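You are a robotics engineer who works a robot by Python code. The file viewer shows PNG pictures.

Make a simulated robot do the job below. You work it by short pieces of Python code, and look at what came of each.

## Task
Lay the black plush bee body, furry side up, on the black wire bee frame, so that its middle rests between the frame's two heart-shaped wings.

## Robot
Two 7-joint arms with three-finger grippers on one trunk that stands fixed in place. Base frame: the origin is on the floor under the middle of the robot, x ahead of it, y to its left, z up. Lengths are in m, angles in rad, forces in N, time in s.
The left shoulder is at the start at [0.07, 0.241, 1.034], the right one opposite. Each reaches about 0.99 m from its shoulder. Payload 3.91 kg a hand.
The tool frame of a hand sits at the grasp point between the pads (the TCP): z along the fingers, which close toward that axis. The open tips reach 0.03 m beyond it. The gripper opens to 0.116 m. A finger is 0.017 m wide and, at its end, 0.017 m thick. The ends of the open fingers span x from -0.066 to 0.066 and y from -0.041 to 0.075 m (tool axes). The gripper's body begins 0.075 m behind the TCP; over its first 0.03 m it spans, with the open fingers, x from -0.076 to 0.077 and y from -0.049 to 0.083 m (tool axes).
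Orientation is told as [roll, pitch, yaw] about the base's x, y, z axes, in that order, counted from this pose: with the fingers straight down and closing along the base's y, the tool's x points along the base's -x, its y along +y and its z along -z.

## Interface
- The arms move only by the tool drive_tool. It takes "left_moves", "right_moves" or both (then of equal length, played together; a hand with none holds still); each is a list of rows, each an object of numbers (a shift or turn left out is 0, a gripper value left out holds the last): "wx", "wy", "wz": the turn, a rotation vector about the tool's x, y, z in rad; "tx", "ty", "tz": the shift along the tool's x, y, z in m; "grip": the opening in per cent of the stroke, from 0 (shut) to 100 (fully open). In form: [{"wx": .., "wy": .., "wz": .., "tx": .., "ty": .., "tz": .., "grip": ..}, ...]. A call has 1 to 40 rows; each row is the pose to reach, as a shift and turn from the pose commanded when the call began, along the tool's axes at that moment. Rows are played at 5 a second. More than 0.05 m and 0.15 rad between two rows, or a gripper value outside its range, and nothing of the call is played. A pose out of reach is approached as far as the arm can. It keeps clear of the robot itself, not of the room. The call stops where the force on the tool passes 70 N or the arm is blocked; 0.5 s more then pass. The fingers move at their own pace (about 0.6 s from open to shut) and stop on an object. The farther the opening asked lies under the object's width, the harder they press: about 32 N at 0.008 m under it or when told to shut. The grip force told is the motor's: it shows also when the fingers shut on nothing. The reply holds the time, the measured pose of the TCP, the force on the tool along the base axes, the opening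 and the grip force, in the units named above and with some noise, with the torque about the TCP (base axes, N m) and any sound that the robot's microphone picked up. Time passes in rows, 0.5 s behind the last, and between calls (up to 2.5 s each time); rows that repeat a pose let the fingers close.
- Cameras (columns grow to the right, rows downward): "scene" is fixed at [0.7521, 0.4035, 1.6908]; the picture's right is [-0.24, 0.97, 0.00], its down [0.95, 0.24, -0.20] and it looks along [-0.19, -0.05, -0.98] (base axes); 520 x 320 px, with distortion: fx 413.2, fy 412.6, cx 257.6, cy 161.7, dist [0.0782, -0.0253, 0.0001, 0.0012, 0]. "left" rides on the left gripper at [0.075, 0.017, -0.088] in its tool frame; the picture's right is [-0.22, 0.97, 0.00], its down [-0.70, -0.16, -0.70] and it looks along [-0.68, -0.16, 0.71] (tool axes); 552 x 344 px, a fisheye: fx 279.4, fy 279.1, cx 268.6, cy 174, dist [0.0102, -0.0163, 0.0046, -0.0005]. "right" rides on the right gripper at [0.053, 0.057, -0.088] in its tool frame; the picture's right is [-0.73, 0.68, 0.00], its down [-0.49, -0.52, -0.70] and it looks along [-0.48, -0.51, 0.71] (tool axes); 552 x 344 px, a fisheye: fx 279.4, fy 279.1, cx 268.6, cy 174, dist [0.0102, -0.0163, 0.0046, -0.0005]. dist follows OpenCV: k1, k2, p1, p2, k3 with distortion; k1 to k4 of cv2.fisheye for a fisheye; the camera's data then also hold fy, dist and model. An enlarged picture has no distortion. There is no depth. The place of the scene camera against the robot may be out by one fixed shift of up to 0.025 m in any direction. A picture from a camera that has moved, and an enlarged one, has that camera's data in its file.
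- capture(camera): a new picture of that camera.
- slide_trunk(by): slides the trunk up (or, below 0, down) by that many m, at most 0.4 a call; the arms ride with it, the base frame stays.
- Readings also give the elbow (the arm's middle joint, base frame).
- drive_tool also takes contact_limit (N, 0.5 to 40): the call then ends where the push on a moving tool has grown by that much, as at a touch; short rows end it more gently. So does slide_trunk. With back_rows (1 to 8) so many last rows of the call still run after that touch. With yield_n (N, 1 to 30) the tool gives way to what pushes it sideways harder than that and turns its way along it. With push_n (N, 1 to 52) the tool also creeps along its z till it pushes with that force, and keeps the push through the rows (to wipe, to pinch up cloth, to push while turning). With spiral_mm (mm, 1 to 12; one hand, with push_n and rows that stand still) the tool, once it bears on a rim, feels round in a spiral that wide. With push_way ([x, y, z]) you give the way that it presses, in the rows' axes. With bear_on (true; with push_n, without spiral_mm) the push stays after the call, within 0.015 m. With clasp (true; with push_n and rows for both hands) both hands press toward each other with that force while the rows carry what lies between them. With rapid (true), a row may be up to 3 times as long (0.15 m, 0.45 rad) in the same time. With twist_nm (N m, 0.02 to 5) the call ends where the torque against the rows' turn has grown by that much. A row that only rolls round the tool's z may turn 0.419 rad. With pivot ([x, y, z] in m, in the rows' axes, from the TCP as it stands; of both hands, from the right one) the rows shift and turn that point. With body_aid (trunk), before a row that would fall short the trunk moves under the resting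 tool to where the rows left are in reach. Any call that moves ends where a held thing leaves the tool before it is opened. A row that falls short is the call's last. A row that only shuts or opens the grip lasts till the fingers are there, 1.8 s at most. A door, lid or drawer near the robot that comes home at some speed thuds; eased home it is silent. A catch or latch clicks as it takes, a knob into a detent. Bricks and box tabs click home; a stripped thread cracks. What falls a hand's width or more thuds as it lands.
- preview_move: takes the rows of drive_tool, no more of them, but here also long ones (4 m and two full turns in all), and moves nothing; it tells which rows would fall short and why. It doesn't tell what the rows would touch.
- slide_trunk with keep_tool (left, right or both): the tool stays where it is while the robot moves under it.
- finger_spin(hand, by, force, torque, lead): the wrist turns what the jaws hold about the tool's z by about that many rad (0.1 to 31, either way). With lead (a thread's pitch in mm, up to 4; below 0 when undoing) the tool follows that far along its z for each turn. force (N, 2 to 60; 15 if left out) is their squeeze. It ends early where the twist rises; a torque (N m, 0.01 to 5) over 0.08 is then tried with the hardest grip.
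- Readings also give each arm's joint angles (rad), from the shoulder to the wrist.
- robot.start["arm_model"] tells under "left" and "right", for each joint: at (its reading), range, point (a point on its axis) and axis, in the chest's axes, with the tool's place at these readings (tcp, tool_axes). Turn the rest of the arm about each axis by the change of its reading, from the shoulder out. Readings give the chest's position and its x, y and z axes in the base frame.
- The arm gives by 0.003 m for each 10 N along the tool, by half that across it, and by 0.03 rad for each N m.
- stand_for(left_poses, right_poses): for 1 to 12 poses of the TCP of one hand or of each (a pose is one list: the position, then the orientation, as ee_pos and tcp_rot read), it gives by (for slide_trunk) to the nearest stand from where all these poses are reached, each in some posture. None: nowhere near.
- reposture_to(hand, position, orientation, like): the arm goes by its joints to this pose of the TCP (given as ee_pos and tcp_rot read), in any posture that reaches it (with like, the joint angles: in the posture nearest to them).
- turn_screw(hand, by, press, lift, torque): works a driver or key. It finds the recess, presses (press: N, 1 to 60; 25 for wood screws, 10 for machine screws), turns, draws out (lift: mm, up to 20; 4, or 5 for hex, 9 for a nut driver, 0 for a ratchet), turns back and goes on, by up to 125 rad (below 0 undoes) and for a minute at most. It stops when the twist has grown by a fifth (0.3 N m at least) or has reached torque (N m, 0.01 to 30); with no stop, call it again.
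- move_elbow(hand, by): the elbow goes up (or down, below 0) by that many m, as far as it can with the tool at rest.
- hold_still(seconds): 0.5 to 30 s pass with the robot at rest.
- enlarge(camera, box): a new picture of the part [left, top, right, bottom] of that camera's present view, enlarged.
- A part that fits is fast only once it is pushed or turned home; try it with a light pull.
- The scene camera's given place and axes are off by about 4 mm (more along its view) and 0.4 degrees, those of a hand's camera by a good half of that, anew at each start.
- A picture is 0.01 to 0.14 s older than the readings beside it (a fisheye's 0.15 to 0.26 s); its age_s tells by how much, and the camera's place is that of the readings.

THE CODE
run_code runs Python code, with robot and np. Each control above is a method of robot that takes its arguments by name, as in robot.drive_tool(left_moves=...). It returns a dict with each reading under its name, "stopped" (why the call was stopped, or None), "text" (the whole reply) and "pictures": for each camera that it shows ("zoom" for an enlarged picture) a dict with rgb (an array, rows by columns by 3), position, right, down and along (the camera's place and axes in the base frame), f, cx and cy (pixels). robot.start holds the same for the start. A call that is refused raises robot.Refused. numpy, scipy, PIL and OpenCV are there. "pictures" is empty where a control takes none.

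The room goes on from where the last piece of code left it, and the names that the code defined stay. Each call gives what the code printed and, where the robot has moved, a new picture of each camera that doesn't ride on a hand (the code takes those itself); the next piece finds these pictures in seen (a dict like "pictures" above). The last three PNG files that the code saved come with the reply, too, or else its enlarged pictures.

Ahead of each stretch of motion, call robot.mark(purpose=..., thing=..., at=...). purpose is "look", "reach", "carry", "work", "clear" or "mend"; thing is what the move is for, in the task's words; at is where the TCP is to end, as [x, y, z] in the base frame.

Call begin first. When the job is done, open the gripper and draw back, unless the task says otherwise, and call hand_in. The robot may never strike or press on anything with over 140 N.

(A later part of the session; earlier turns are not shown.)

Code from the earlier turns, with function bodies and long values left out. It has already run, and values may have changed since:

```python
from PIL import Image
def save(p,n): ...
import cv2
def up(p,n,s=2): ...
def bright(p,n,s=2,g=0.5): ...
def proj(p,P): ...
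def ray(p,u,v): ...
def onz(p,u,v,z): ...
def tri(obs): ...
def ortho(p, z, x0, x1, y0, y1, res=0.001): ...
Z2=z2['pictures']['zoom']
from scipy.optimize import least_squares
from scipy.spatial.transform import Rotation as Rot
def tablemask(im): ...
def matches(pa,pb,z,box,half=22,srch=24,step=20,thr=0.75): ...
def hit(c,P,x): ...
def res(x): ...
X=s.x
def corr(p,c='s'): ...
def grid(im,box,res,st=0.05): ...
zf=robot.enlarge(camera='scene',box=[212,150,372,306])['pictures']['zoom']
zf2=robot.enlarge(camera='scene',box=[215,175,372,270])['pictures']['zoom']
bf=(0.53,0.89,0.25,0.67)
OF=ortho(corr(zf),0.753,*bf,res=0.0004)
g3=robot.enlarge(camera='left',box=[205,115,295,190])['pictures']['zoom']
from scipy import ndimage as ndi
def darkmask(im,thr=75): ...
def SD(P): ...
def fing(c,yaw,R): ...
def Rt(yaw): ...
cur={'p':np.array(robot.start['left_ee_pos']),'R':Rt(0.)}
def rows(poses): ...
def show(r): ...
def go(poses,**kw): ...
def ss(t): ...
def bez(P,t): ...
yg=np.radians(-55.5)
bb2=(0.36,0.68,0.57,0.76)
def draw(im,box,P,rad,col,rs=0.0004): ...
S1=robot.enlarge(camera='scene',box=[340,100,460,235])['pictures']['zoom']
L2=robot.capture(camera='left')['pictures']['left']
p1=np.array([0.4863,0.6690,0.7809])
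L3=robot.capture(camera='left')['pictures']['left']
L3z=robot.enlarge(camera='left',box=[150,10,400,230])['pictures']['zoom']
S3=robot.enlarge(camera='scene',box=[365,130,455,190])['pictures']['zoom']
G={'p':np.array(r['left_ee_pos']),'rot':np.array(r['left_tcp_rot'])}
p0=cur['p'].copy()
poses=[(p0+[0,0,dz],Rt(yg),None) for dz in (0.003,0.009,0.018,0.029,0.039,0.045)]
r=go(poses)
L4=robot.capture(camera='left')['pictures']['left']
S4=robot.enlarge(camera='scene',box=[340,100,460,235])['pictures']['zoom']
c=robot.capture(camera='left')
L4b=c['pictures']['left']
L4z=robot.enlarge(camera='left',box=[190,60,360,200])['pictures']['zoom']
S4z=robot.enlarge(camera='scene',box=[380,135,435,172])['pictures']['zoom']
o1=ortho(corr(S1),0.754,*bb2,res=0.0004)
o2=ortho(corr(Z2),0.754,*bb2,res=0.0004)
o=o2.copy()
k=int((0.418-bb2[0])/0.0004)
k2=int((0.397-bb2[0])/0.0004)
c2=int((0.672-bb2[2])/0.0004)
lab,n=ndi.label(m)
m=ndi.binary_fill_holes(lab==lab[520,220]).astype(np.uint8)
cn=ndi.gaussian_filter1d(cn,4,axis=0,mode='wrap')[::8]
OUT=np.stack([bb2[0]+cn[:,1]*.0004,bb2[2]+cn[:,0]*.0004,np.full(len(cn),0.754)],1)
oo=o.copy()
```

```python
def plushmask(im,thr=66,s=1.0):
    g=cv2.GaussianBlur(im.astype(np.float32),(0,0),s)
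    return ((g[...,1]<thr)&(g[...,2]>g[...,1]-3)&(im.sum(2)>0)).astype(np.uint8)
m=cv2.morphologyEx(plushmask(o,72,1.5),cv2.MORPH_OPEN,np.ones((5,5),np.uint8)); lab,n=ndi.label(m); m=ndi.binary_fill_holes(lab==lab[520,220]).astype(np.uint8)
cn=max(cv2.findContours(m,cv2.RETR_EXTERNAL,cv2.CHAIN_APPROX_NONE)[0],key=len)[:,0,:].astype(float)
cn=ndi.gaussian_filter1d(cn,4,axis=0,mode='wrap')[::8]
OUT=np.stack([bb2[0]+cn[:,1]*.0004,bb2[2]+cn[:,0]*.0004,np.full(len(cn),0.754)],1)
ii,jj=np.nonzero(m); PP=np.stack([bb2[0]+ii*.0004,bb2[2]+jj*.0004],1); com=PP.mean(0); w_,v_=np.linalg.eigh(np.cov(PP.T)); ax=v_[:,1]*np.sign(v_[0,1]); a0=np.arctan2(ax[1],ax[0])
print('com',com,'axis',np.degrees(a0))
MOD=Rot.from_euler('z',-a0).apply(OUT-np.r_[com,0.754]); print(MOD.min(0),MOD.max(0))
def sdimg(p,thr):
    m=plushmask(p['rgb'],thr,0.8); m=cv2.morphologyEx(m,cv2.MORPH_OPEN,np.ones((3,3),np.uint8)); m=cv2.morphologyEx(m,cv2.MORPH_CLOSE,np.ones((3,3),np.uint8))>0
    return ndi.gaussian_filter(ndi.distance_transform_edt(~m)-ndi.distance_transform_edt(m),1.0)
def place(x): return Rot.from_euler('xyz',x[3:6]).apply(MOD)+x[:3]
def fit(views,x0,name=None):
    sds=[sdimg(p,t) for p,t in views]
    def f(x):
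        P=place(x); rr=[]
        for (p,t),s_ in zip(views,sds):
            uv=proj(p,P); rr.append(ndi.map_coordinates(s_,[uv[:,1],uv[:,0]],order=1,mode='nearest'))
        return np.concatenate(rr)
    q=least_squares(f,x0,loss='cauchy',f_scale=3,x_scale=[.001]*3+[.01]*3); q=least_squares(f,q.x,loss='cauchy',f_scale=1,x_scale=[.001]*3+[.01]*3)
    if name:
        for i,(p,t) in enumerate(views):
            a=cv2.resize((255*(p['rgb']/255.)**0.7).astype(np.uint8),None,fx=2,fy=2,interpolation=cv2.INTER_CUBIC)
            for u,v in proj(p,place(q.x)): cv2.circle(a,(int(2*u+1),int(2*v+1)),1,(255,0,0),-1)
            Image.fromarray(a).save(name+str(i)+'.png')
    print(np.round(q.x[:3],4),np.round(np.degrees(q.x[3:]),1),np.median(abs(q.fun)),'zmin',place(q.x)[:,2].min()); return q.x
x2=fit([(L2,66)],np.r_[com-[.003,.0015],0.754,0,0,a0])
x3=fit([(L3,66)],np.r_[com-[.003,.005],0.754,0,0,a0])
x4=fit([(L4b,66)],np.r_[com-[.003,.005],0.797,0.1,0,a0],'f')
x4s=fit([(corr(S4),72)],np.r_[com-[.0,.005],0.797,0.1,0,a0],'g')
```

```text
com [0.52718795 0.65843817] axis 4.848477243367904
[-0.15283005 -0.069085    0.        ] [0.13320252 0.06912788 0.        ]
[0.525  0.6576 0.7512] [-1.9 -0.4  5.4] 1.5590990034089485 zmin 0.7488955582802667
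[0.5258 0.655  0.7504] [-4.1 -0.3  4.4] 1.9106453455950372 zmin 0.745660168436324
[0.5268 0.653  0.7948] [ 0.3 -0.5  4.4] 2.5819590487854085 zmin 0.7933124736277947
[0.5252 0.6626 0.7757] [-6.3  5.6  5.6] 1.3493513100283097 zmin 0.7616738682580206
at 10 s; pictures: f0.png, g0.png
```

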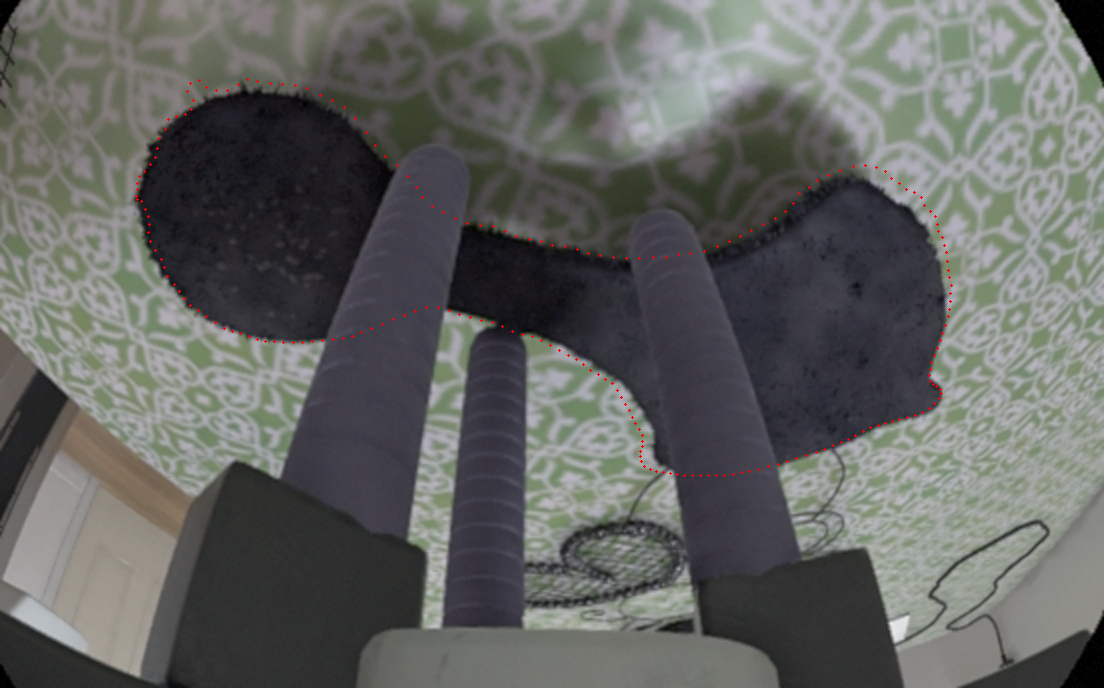

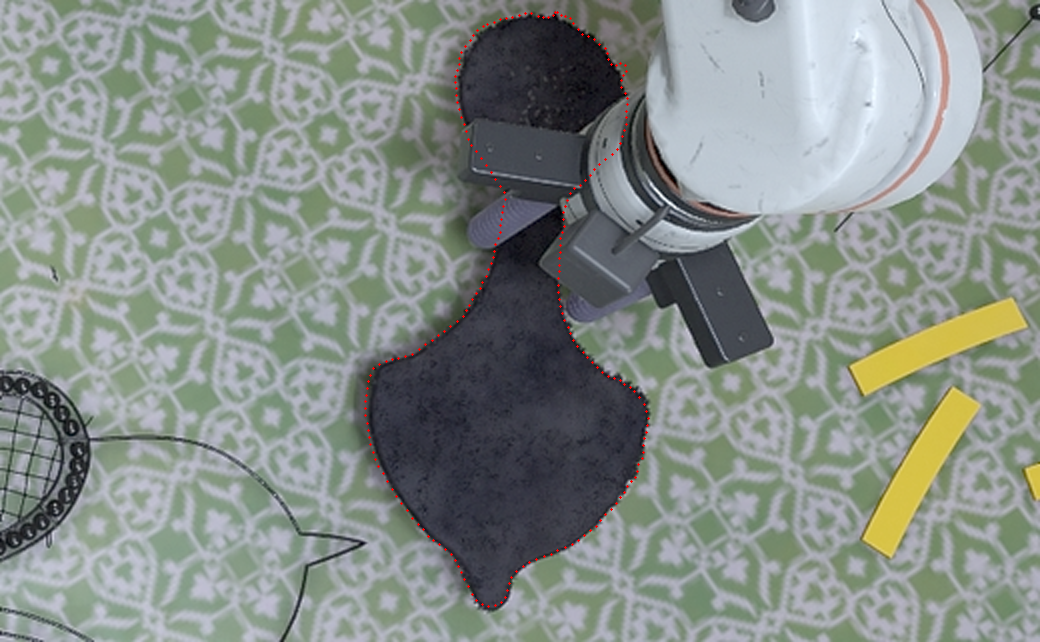

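```python
for pt in [(120,100),(400,140),(430,180),(260,135),(300,110),(190,60),(350,180),(180,170)]: print(pt,L4b['rgb'][pt[1]-1:pt[1]+2,pt[0]-1:pt[0]+2].reshape(-1,3).mean(0).round())
# key points of the model
def key(f): return MOD[np.argmax(f)]
kp=np.array([key(-MOD[:,0]*1.0+MOD[:,1]-9*(MOD[:,0]<-0.02)),key(-MOD[:,0]-MOD[:,1]-9*(MOD[:,0]<-0.02)),key(MOD[:,0])]); print(kp)
x3f=np.r_[0.5255,0.6555,0.754,0,0,np.radians(4.4)]
ims=[]
for p,x in ((L3,x3f),(L4b,x3f+[0.0006,-0.002,0.0435,np.radians(8),0,0]),(L4b,x3f+[0.0006,-0.002,0.0425,np.radians(14),0,0])):
    a=cv2.resize((255*(p['rgb']/255.)**0.7).astype(np.uint8),None,fx=2,fy=2,interpolation=cv2.INTER_CUBIC)
    for u,v in proj(p,place(x)): cv2.circle(a,(int(2*u+1),int(2*v+1)),1,(255,0,0),-1)
    ims.append(a[60:500])
Image.fromarray(np.vstack(ims)).save('o.png')
d=np.dstack([L3['rgb'][...,1],L4b['rgb'][...,1],L4b['rgb'][...,1]]); bright({'rgb':d},'d.png',g=0.7)
d=np.dstack([L4['rgb'][...,1],L4b['rgb'][...,1],L4b['rgb'][...,1]]); bright({'rgb':d},'d2.png',g=0.7)
```

```text
(120, 100) [15. 14. 17.]
(400, 140) [28. 27. 35.]
(430, 180) [14. 15. 21.]
(260, 135) [ 9.  8. 11.]
(300, 110) [39. 38. 34.]
(190, 60) [52. 49. 51.]
(350, 180) [36. 34. 42.]
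(180, 170) [36. 34. 43.]
[[ 0.02575953  0.06364159  0.        ]
 [-0.0176696  -0.01914762  0.        ]
 [ 0.13320252  0.00070562  0.        ]]
at 10 s; pictures: o.png, d.png, d2.png
```

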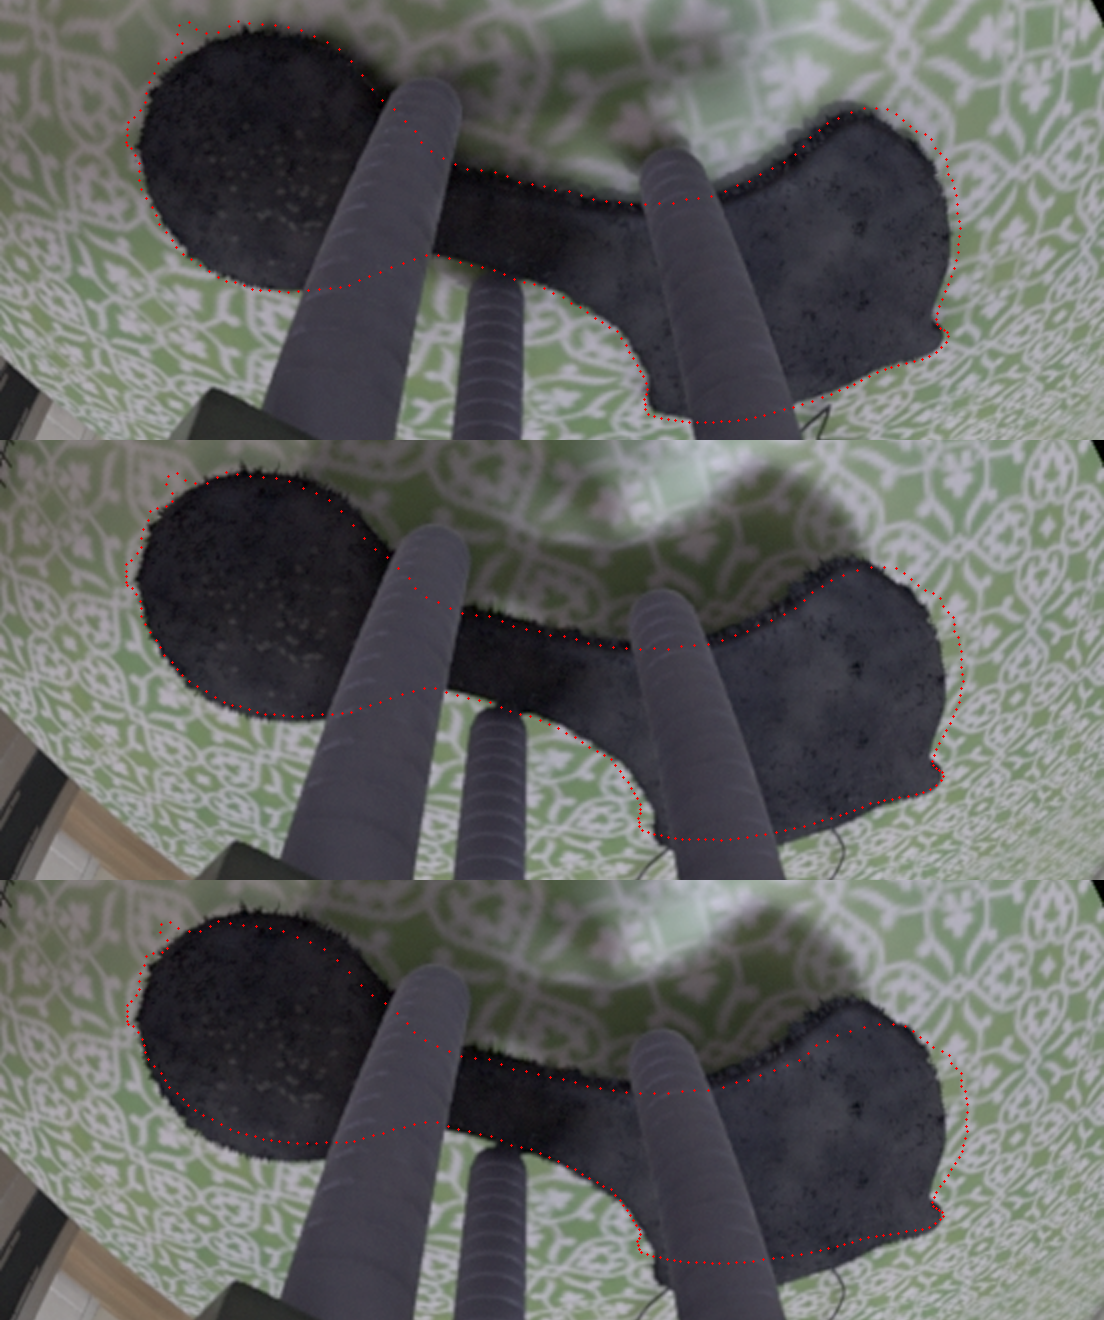

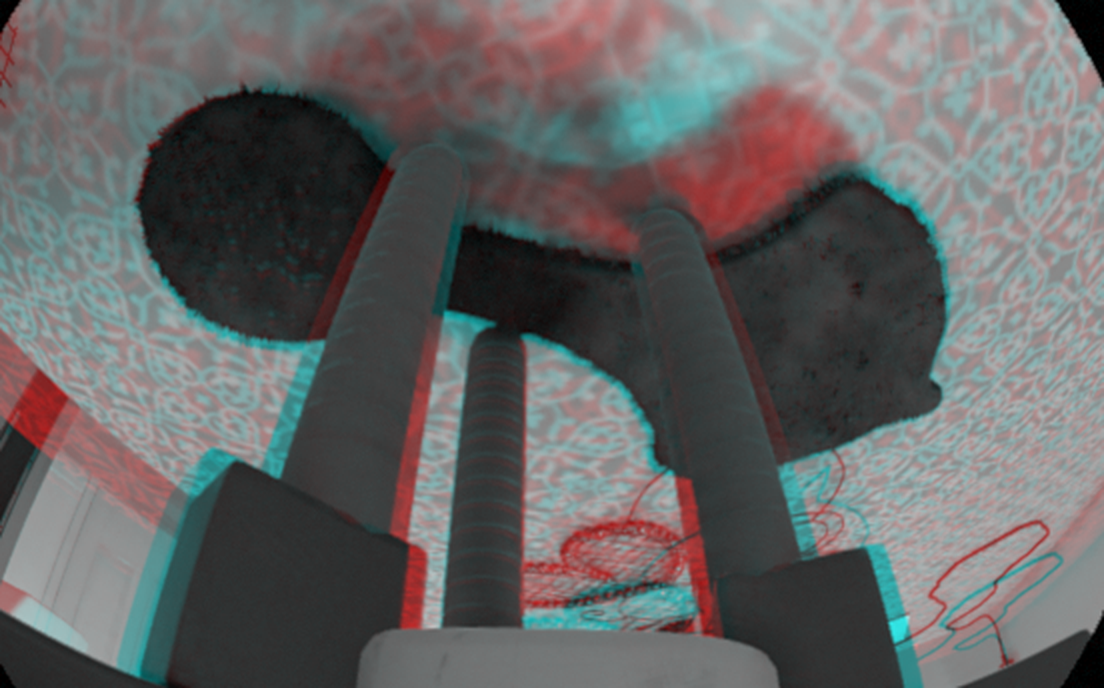

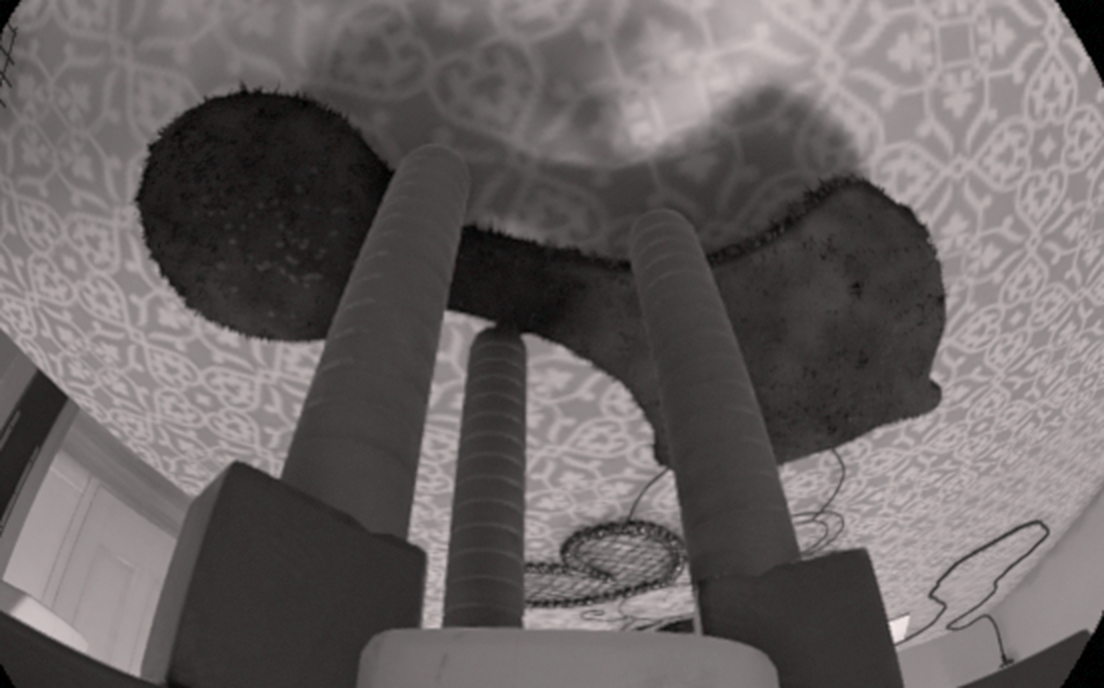

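```python
h=robot.hold_still(seconds=1.0); print(h['time'],h['left_ee_pos'],h['left_opening'],h['left_grasp_force'],h.get('left_mean force'))
L5=robot.capture(camera='left')['pictures']['left']
L5z=robot.enlarge(camera='left',box=[190,60,360,200])['pictures']['zoom']
d=np.dstack([L4b['rgb'][...,1],L5['rgb'][...,1],L5['rgb'][...,1]]); bright({'rgb':d},'d.png',g=0.7)
d=np.dstack([L4z['rgb'][...,1],L5z['rgb'][...,1],L5z['rgb'][...,1]]); bright({'rgb':d},'d2.png',g=0.6)
```

```text
11.2 [0.4862, 0.6675, 0.825] 0.0473 2.0 [-0.31, 0.23, -0.56]
at 11 s; pictures: scene, d.png, d2.png
```

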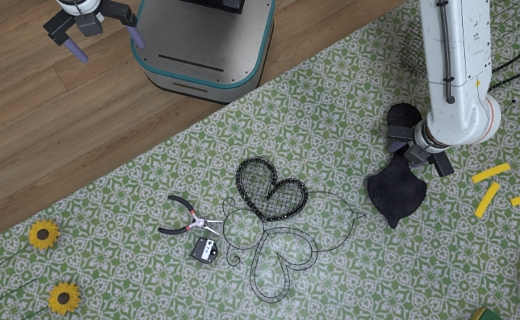

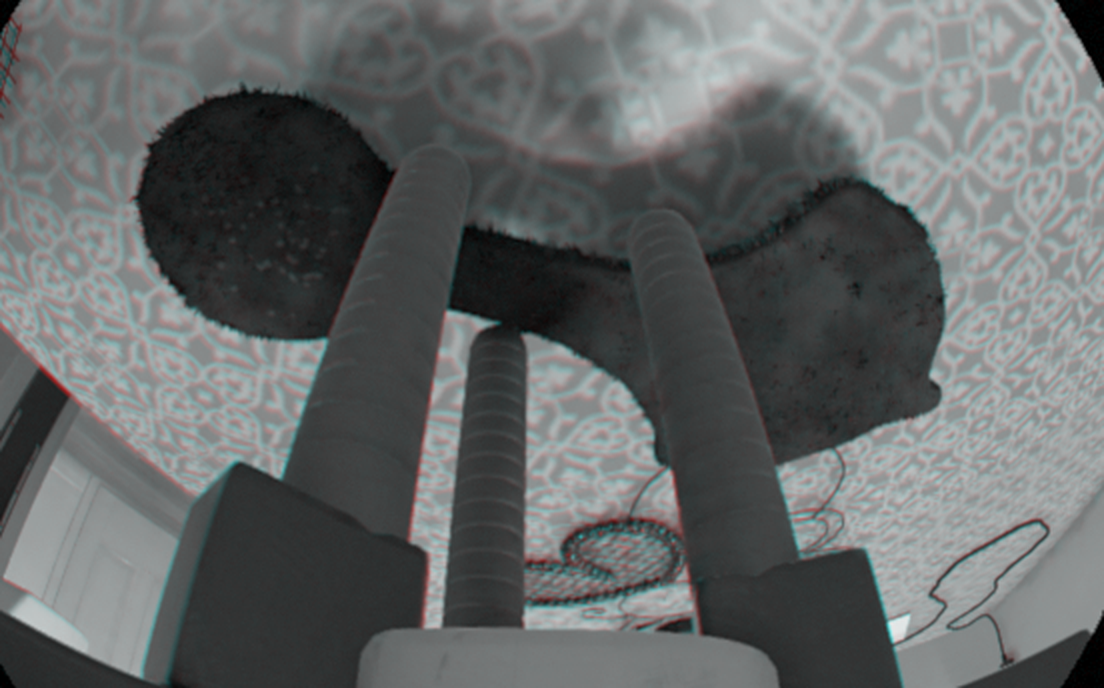

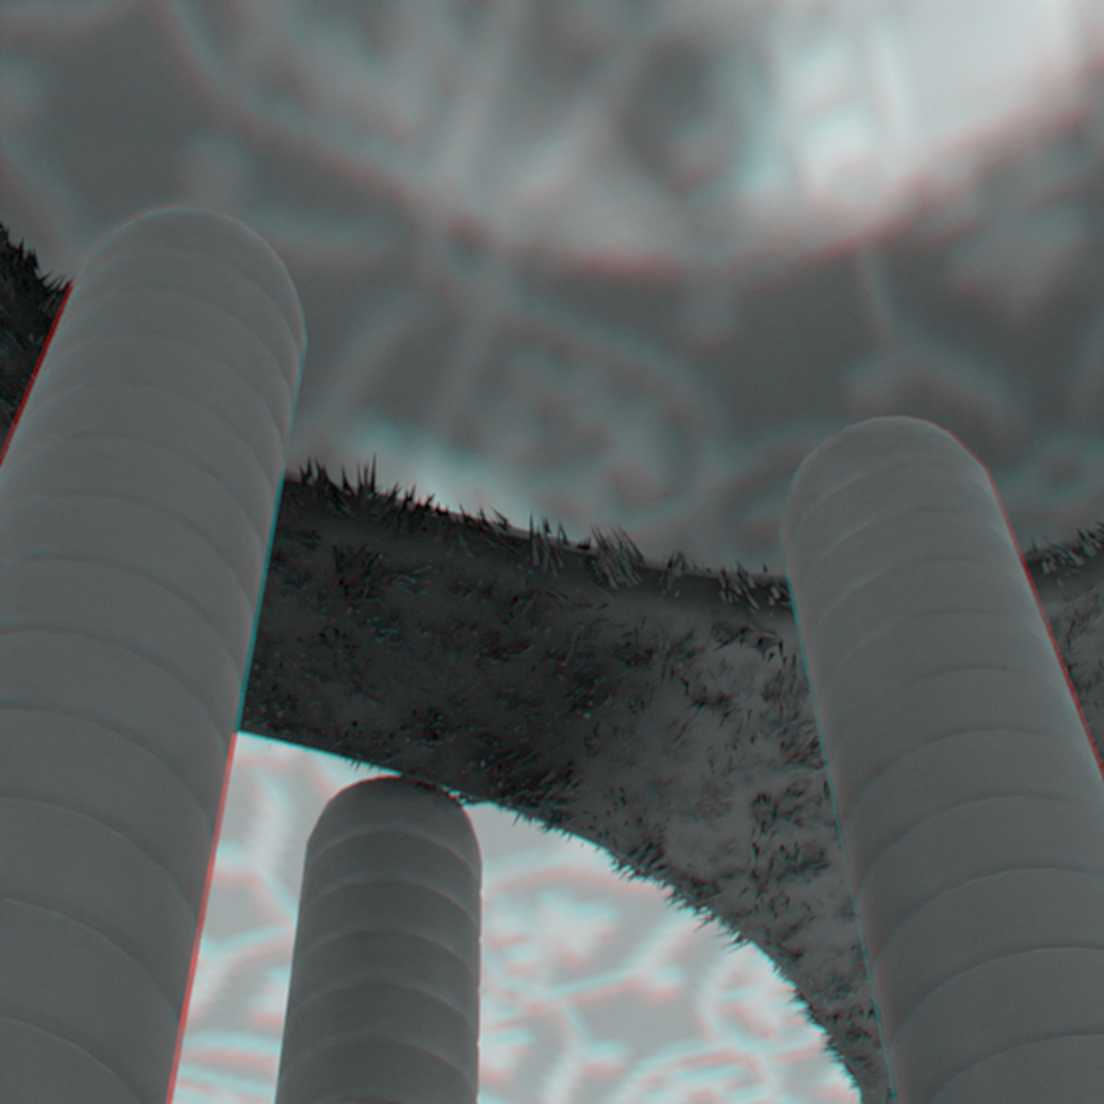

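```python
L5y=robot.enlarge(camera='left',box=[150,10,400,230])['pictures']['zoom']
def prep(p):
    g=np.log(p['rgb'].astype(np.float32).mean(2)+4); return cv2.GaussianBlur(g,(0,0),0.8)-cv2.GaussianBlur(g,(0,0),5)
def track(pa,pb,xa,half=9,srch=14,thr=0.6,ymin=None):
    a,b=prep(pa),prep(pb)
    m=np.zeros(a.shape,np.uint8); cv2.fillPoly(m,[proj(pa,place(xa)).round().astype(np.int32)],1); m=cv2.erode(m,np.ones((2*half+9,)*2,np.uint8))
    out=[]
    for i in range(half+srch,a.shape[0]-half-srch,7):
        for j in range(half+srch,a.shape[1]-half-srch,7):
            if not m[i,j]: continue
            r_=cv2.matchTemplate(b[i-half-srch:i+half+srch+1,j-half-srch:j+half+srch+1],a[i-half:i+half+1,j-half:j+half+1],cv2.TM_CCOEFF_NORMED)
            _,mx,_,(jj,ii)=cv2.minMaxLoc(r_)
            if mx<thr or ii in(0,2*srch) or jj in (0,2*srch): continue
            di=0.5*(r_[ii-1,jj]-r_[ii+1,jj])/(r_[ii-1,jj]-2*mx+r_[ii+1,jj]); dj=0.5*(r_[ii,jj-1]-r_[ii,jj+1])/(r_[ii,jj-1]-2*mx+r_[ii,jj+1])
            out.append((j,i,j+jj+dj-srch,i+ii+di-srch))
    return np.array(out)
def fingermask(p,tcp,R,grow):
    m=np.zeros(p['rgb'].shape[:2],np.uint8)
    for f in fing(tcp,yg,R):
        P=np.array([np.r_[f+0.0095*np.array([np.cos(a),np.sin(a)]),tcp[2]+dz] for a in np.linspace(0,6.28,16) for dz in np.linspace(-0.03,0.04,8)])
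        cv2.fillPoly(m,[cv2.convexHull(proj(p,P).round().astype(np.int32))],1)
    return cv2.dilate(m,np.ones((grow,grow),np.uint8))
def motion(pa,pb,xa,tcp,R,**kw):
    T=track(pa,pb,xa,**kw); fm=fingermask(pa,tcp,R,27); T=T[fm[T[:,1].astype(int),T[:,0].astype(int)]==0]
    P=np.array([onz(pa,u,v,xa[2]+0.002) for u,v in T[:,:2]]); c=np.array([tcp[0]+0.001,tcp[1]-0.013,xa[2]])
    q=least_squares(lambda x:(proj(pa,Rot.from_rotvec(x[3:]).apply(P-c)+c+x[:3])-T[:,2:]).ravel(),np.zeros(6),loss='soft_l1',f_scale=0.3,x_scale=[.001]*3+[.01]*3)
    print(len(T),'shift mm',np.round(q.x[:3]*1000,2),'rot deg',np.round(np.degrees(q.x[3:]),2),'res',np.median(abs(q.fun)).round(2))
motion(L3z,L5y,x3f,G['p'],0.033)
motion(L3,L5,x3f,G['p'],0.033,half=7,srch=8)
motion(L3,L4b,x3f,G['p'],0.033,half=7,srch=8)
x4f=x3f+[0.0006,-0.002,0.0425,0,0,0]
motion(L4z,L5z,x4f,np.array(r['left_ee_pos']),0.032,srch=6)
motion(L4b,L5,x4f,np.array(r['left_ee_pos']),0.032,half=7,srch=5)
bright(L5y,'l1z.png',g=0.6)
```

```text
497 shift mm [-0.58  0.95 -1.05] rot deg [ 3.23  0.24 -0.45] res 0.46
265 shift mm [-0.99  0.13 -1.82] rot deg [ 2.59  0.29 -0.69] res 0.37
267 shift mm [-0.93  0.14 -1.59] rot deg [ 2.32  0.16 -0.55] res 0.34
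581 shift mm [-0.01  0.06 -0.22] rot deg [ 0.58 -0.29  0.21] res 0.13
272 shift mm [-0.09 -0.09 -0.22] rot deg [ 0.12  0.09 -0.14] res 0.24
at 11 s; pictures: l1z.png
```

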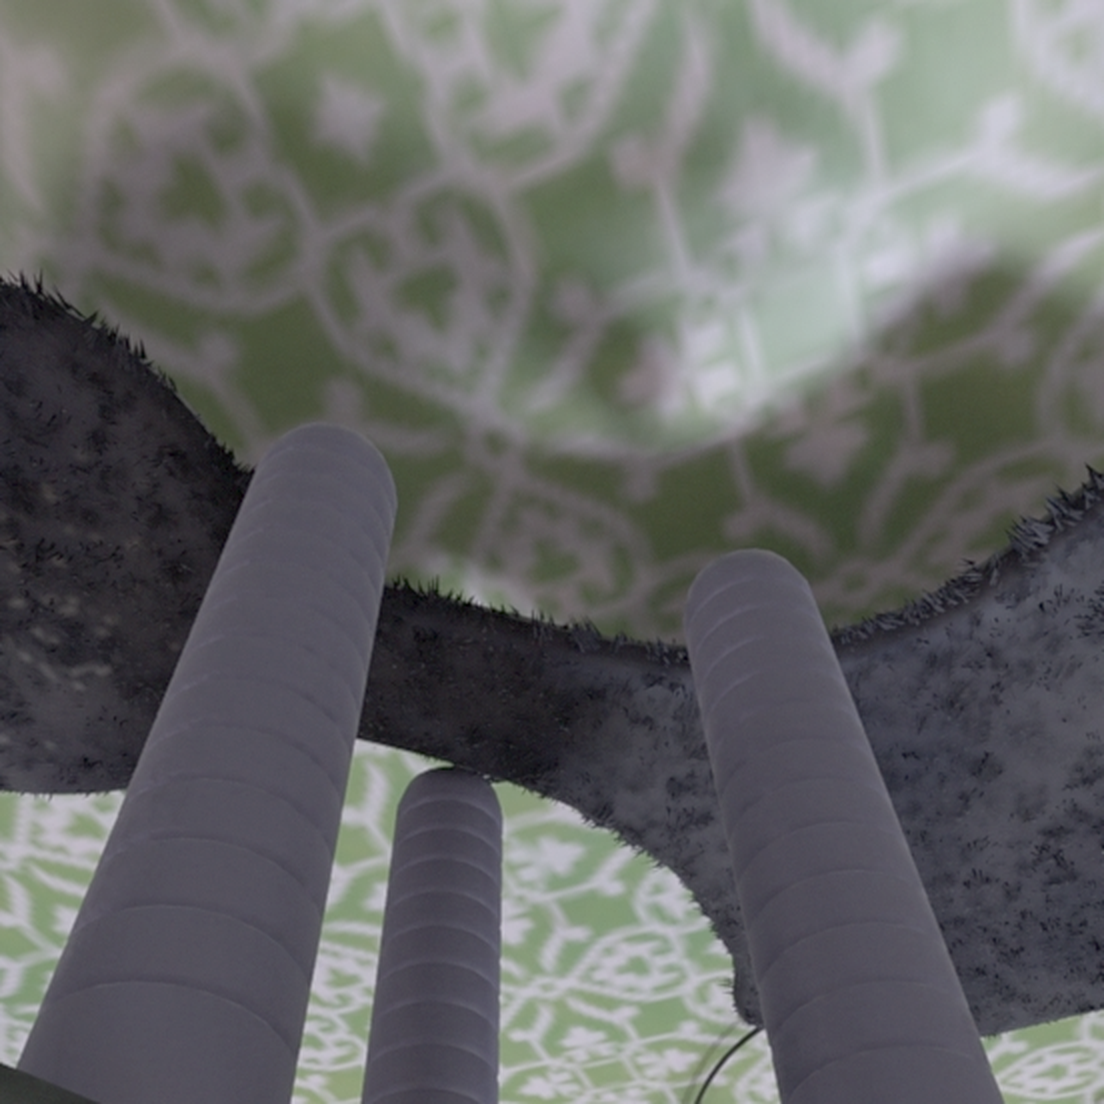

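```python
robot.mark(purpose='mend',thing='black plush bee body',at=[0.4863,0.669,0.780])
xy=cur['p'][:2].copy()
poses=[(np.r_[xy,z],Rt(yg),g) for z,g in ((0.814,None),(0.797,None),(0.786,None),(0.782,None),(0.7802,52),(0.7798,52),(0.7798,47))]
r=go(poses)
L6=robot.capture(camera='left')['pictures']['left']; bright(L6,'l1.png',g=0.7)
L6z=robot.enlarge(camera='left',box=[150,10,400,230])['pictures']['zoom']; bright(L6z,'l1z.png',g=0.6)
motion(L3z,L6z,x3f,G['p'],0.033)
motion(L3,L6,x3f,G['p'],0.033,half=7,srch=8)
```

```text
time: 12.8
left_ee_pos: [0.4858, 0.6677, 0.7803]
left_tcp_rot: [-0.002, -0.004, -0.964]
left_ft_force: [0.2, -0.3, 0.2]
left_ft_torque: [-0.01, -0.01, 0.0]
left_opening: 0.0544
left_grasp_force: 0.3
left_joint angles: [2.567, 0.641, -0.55, 1.532, 0.049, -0.927, -1.391]
left_elbow: [0.249, 0.4789, 1.2566]
right_ee_pos: [0.4352, 0.0092, 0.9472]
right_tcp_rot: [-0.002, 0.003, -0.001]
right_ft_force: [0.3, -0.3, -1.1]
right_ft_torque: [0.01, 0.03, 0.0]
right_opening: 0.1159
right_grasp_force: 0.2
right_joint angles: [2.206, 0.442, 1.314, 2.016, 1.613, 1.646, -2.192]
right_elbow: [0.3543, -0.3701, 1.2327]
left joints allow a turn about the tool's z of: [2.269, -4.887]
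trunk travel left (down, up): [-0.57, 0.27]
chest position: [0.0026, 0.0021, 1.0335]
chest axes: [[1.0, 0.0, -0.0036], [0.0, 1.0, -0.0018], [0.0036, 0.0018, 1.0]]
501 shift mm [0.69 0.17 0.58] rot deg [-0.78  0.09  0.59] res 0.28
262 shift mm [0.86 0.42 0.79] rot deg [-0.54  0.06  0.68] res 0.22
at 13 s; pictures: scene, l1.png, l1z.png
```

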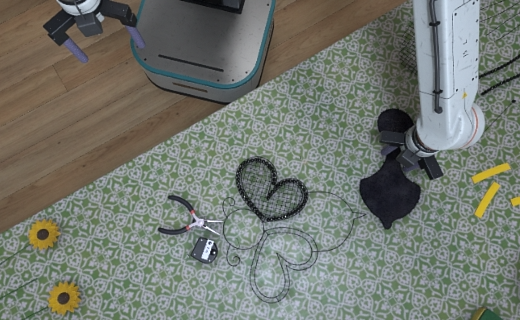

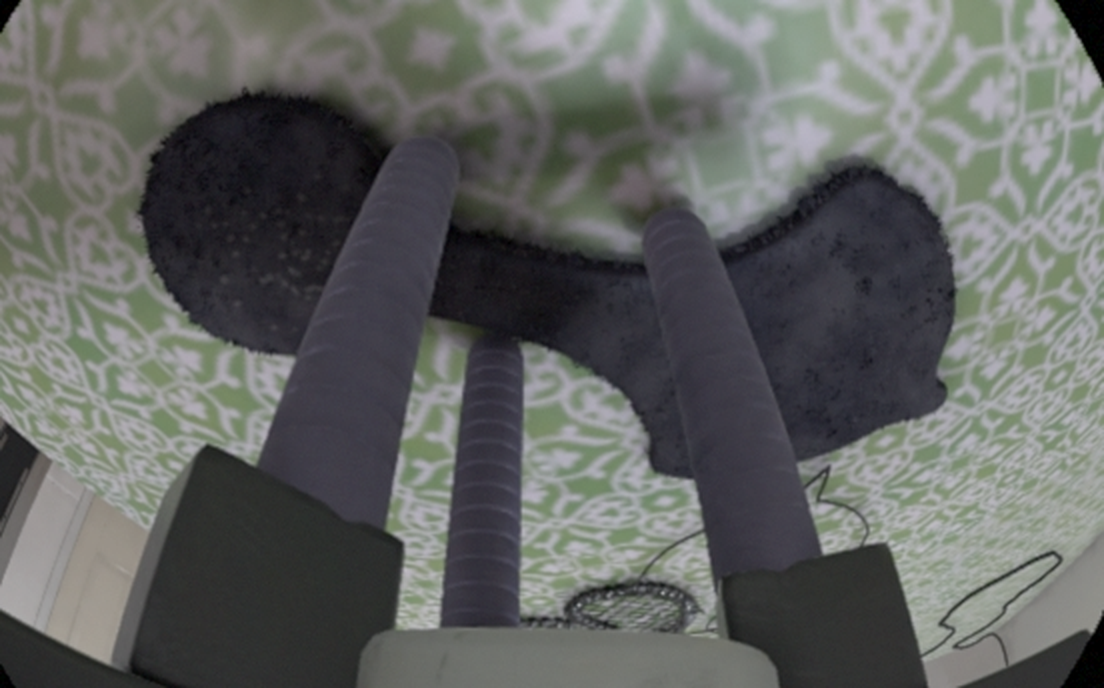

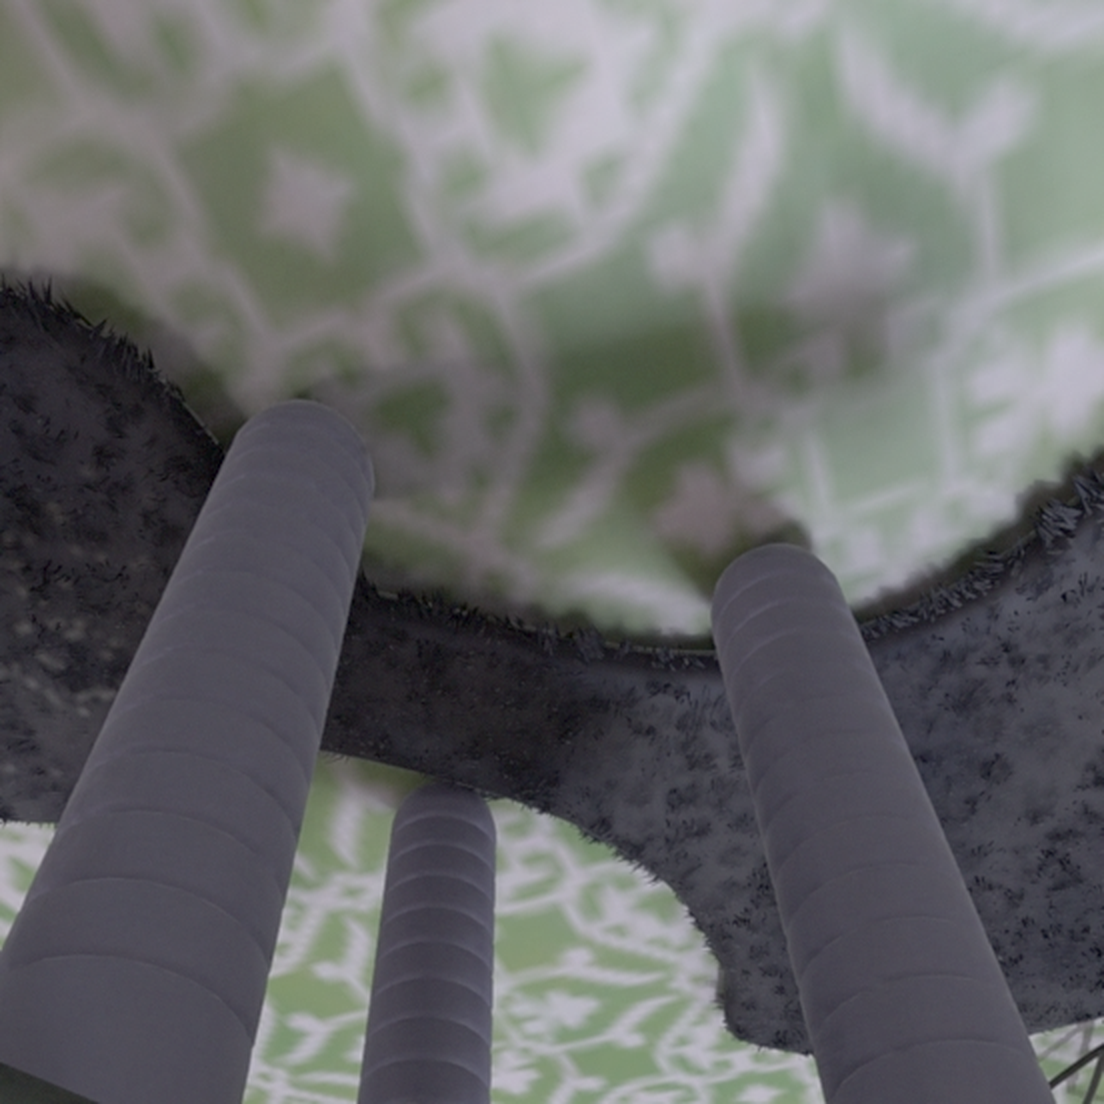

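```python
def ofpt(u,v): return np.array([bf[0]+v*.0004,bf[2]+u*.0004,0.753])
cs=corr(zf2); cl=corr(g3,'l')
for nm,(u,v),(a,b) in (('wingtip far',(383,502),(432,693)),('notch',(474,604),(729,845)),('inner tip',(406,519),(504,716)),('wingtip near',(362,457),(342,614)),('bead',(387,438),(386,562)),('bead2',(368,228),(131,75)),('bead3',(358,316),(190,306))):
    uv=proj(cs,ofpt(u,v)); P,e=tri([(cs,*uv),(cl,a/2-.25,b/2-.25)]); print(nm,np.round(P,4),'above table',round(P[2]-X[0],4),round(e[0],4))
head=ofpt(264,520)[:2]; sting=ofpt(918,277)[:2]; fa=(sting-head)/np.linalg.norm(sting-head); af=np.arctan2(fa[1],fa[0]); print(head,np.degrees(af))
S6=robot.enlarge(camera='scene',box=[340,100,460,235])['pictures']['zoom']
sd6=sdimg(S6,72)
def f6(x):
    uv=proj(corr(S6),place(np.r_[x[:2],0.754,0,0,x[2]])); return ndi.map_coordinates(sd6,[uv[:,1],uv[:,0]],order=1,mode='nearest')
q=least_squares(f6,[com[0],com[1]-0.003,a0],loss='cauchy',f_scale=1,x_scale=[.001,.001,.01]); print(q.x[:2],np.degrees(q.x[2]),np.median(abs(q.fun)))
x6=q.x
comT=head+fa*(0.108+0.005); dyaw=af-x6[2]
tcpT=comT+Rot.from_euler('z',dyaw).apply(np.r_[np.array(r['left_ee_pos'][:2])+[0.002,0.001]-x6[:2],0])[:2]-[0.001,0.0005]
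yT=yg+dyaw; print(tcpT,np.degrees(yT),np.degrees(dyaw))
oo=OF.copy(); draw(oo,bf,place(np.r_[comT,0.754,0,0,af]),0.0006,(255,0,0)); draw(oo,bf,fing(tcpT,yT,0.033),0.0085,(0,255,255)); draw(oo,bf,fing(tcpT,yT,0.042),0.0085,(255,255,0)); draw(oo,bf,comT,0.002,(255,0,0)); Image.fromarray(oo).save('o.png')
```

```text
wingtip far [0.7309 0.4033 0.7542] above table 0.0058 0.0001
notch [0.7715 0.4393 0.7546] above table 0.0062 0.0003
inner tip [0.7377 0.4124 0.7543] above table 0.0059 0.0
wingtip near [0.713  0.395  0.7544] above table 0.006 0.0002
bead [0.7052 0.4046 0.7542] above table 0.0058 0.0003
bead2 [0.6213 0.3972 0.754 ] above table 0.0056 0.0001
bead3 [0.6564 0.3928 0.7547] above table 0.0063 0.0004
[0.738  0.3556] 110.38303382943695
[0.52936154 0.65377752] 5.2529201846554825 0.7283387365073443
[0.69408558 0.41700875] 49.630113644781474 105.13011364478147
at 13 s; pictures: o.png
```

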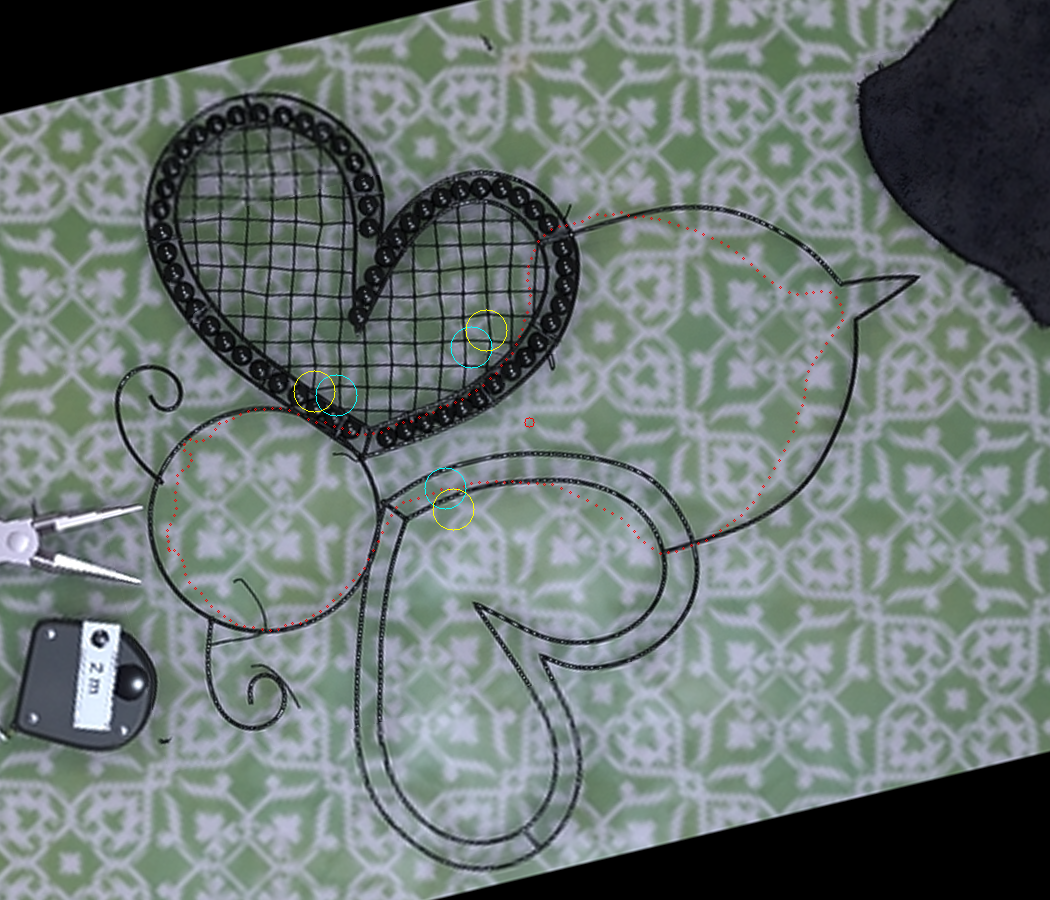

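```python
tcpT=tcpT+fa*0.003
robot.mark(purpose='mend',thing='black plush bee body',at=[0.4863,0.669,0.7793])
r=go([(np.r_[cur['p'][:2],0.7793],Rt(yg),44)])
def carry(p0,N=16):
    v=np.array([0.0,0.35,0.75]+[1]*10+[0.85,0.45,0.1]); u=np.cumsum(v)/v.sum()
    zs=[0.786,0.798,0.809,0.815,0.818,0.819,0.819,0.819,0.819,0.819,0.818,0.816,0.813,0.808,0.802,0.797]
    return [(np.r_[p0[:2]+(tcpT-p0[:2])*u[i],zs[i]],Rt(yg+dyaw*u[i]),41 if i>=8 else None) for i in range(N)]
poses=carry(cur['p'])
print(robot.preview_move(left_moves=rows(poses))['text'])
```

```text
time: 13.4
left_ee_pos: [0.486, 0.6677, 0.7804]
left_tcp_rot: [-0.002, 0.002, -0.965]
left_ft_force: [0.0, -0.7, 1.8]
left_ft_torque: [-0.12, -0.02, -0.02]
left_opening: 0.0526
left_grasp_force: 6.3
left_joint angles: [2.564, 0.637, -0.55, 1.532, 0.047, -0.925, -1.389]
left_elbow: [0.249, 0.4759, 1.2578]
right_ee_pos: [0.4351, 0.0091, 0.9472]
right_tcp_rot: [-0.002, 0.003, -0.001]
right_ft_force: [0.1, 0.0, -0.2]
right_ft_torque: [0.04, 0.0, 0.02]
right_opening: 0.1159
right_grasp_force: 0.0
right_joint angles: [2.206, 0.442, 1.314, 2.014, 1.613, 1.646, -2.192]
right_elbow: [0.3543, -0.3701, 1.2327]
left joints allow a turn about the tool's z of: [2.269, -4.887]
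trunk travel left (down, up): [-0.57, 0.27]
chest position: [0.0025, 0.0019, 1.0335]
chest axes: [[1.0, -0.0001, -0.0035], [0.0001, 1.0, -0.0015], [0.0035, 0.0015, 1.0]]
every row is in reach
at 13 s; pictures: scene
```

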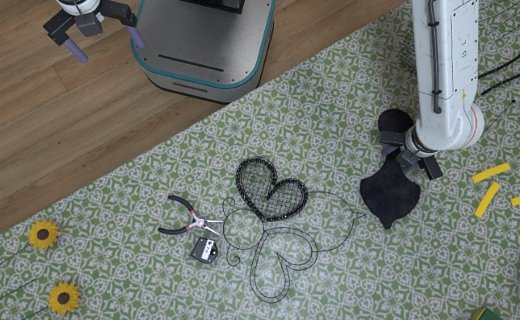

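```python
poses=[(p,R,41 if i>=7 else None) for i,(p,R,g) in enumerate(poses)]
robot.mark(purpose='carry',thing='black plush bee body',at=[float(tcpT[0]),float(tcpT[1]),0.792])
r=go(poses)
L7=robot.capture(camera='left')['pictures']['left']; bright(L7,'l1.png',g=0.7)
S7=robot.enlarge(camera='scene',box=[200,160,380,290])['pictures']['zoom']; bright(S7,'s2.png',g=0.7)
```

```text
time: 17.5
left_ee_pos: [0.6924, 0.4182, 0.7981]
left_tcp_rot: [0.0, 0.005, 0.862]
left_ft_force: [-0.1, -0.1, 1.2]
left_ft_torque: [0.04, -0.06, 0.02]
left_opening: 0.0484
left_grasp_force: 5.4
left_joint angles: [2.171, -0.012, -0.478, 1.302, 0.799, -1.152, 0.62]
left_elbow: [0.3948, 0.2532, 1.2144]
right_ee_pos: [0.4354, 0.0101, 0.9477]
right_tcp_rot: [0.0, 0.003, -0.001]
right_ft_force: [0.2, -0.4, 0.1]
right_ft_torque: [-0.03, 0.03, 0.0]
right_opening: 0.1159
right_grasp_force: 0.0
right_joint angles: [2.208, 0.44, 1.316, 2.016, 1.613, 1.648, -2.189]
right_elbow: [0.3546, -0.3711, 1.2334]
left joints allow a turn about the tool's z of: [4.538, -2.443]
trunk travel left (down, up): [-0.57, 0.27]
chest position: [0.0045, 0.0011, 1.0335]
chest axes: [[1.0, -0.0001, -0.0044], [0.0001, 1.0, -0.0006], [0.0044, 0.0006, 1.0]]
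stopped in row 16 (left hand): the held thing left the tool; the commanded pose is now the measured one
at 18 s; pictures: scene, l1.png, s2.png
```

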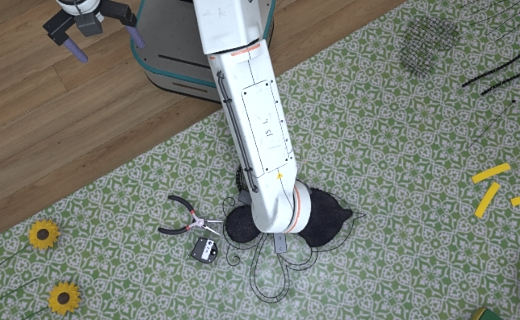

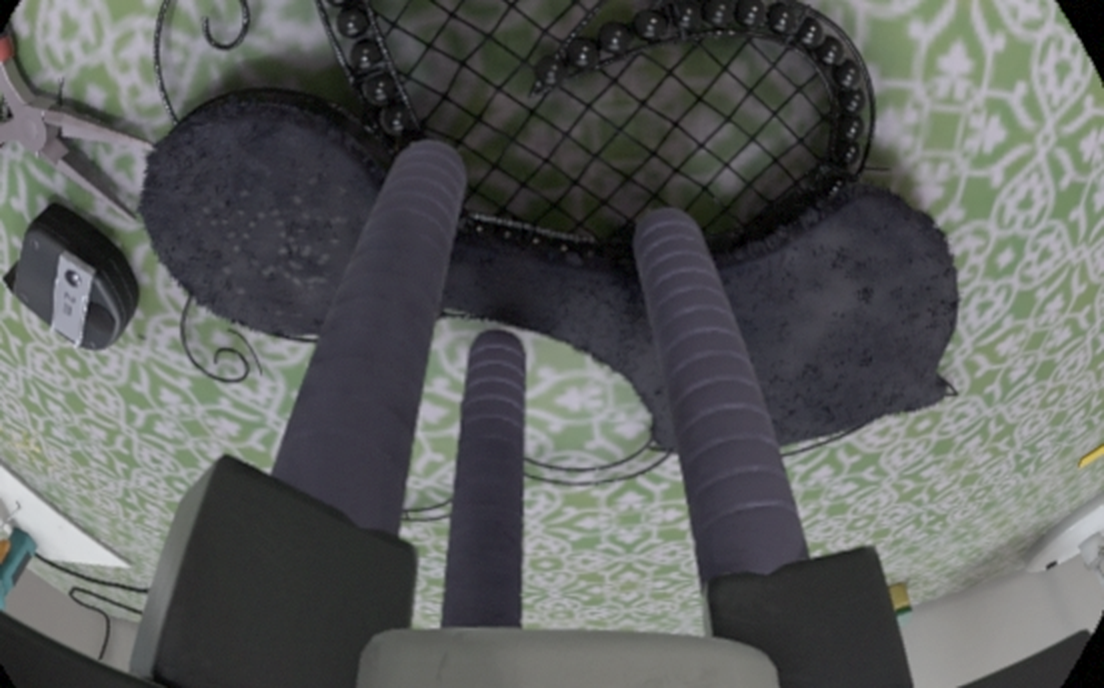

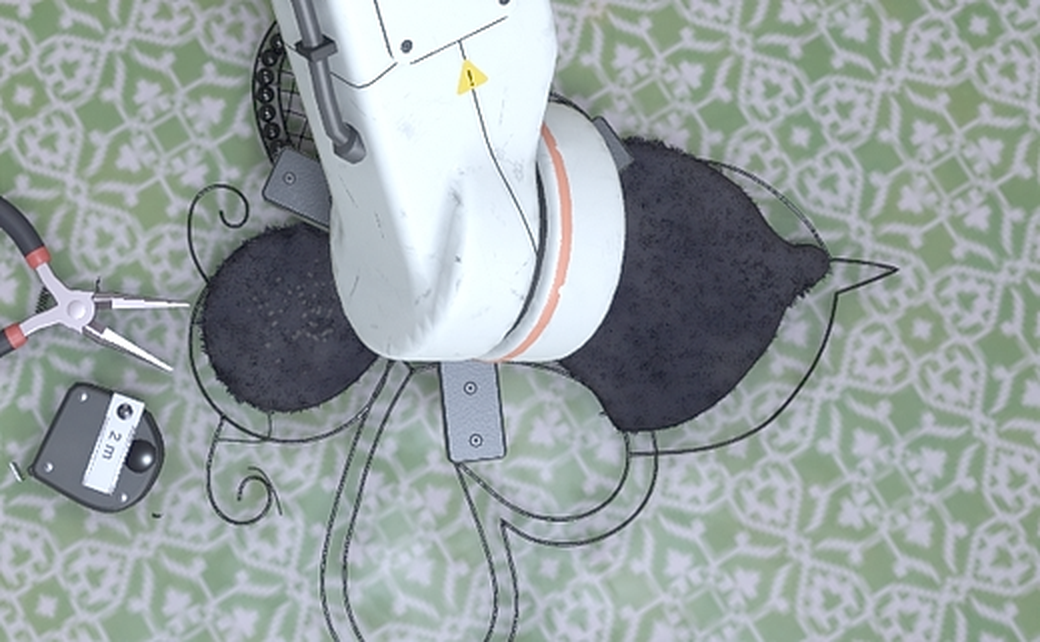

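```python
L7z=robot.enlarge(camera='left',box=[190,60,360,200])['pictures']['zoom']; bright(L7z,'l1z.png',g=0.55)
R7=robot.enlarge(camera='right',box=[520,10,552,80])['pictures']['zoom']; bright(R7,'r7.png',g=0.7)
motion(L3,L7,x3f,G['p'],0.033,half=7,srch=12,thr=0.55)
L7y=robot.enlarge(camera='left',box=[150,10,400,230])['pictures']['zoom']
motion(L3z,L7y,x3f,G['p'],0.033,srch=24,thr=0.55)
o7=ortho(corr(S7),0.756,*bf,res=0.0004); o0=ortho(corr(zf),0.756,*bf,res=0.0004)
Image.fromarray(np.dstack([o0[...,1],o7[...,1],o7[...,1]])).save('o.png')
```

```text
253 shift mm [ 0.01  0.42 -0.9 ] rot deg [8.39 0.9  0.7 ] res 0.36
399 shift mm [ 0.18  0.49 -0.87] rot deg [8.62 0.87 0.71] res 0.38
at 18 s; pictures: l1z.png, r7.png, o.png
```

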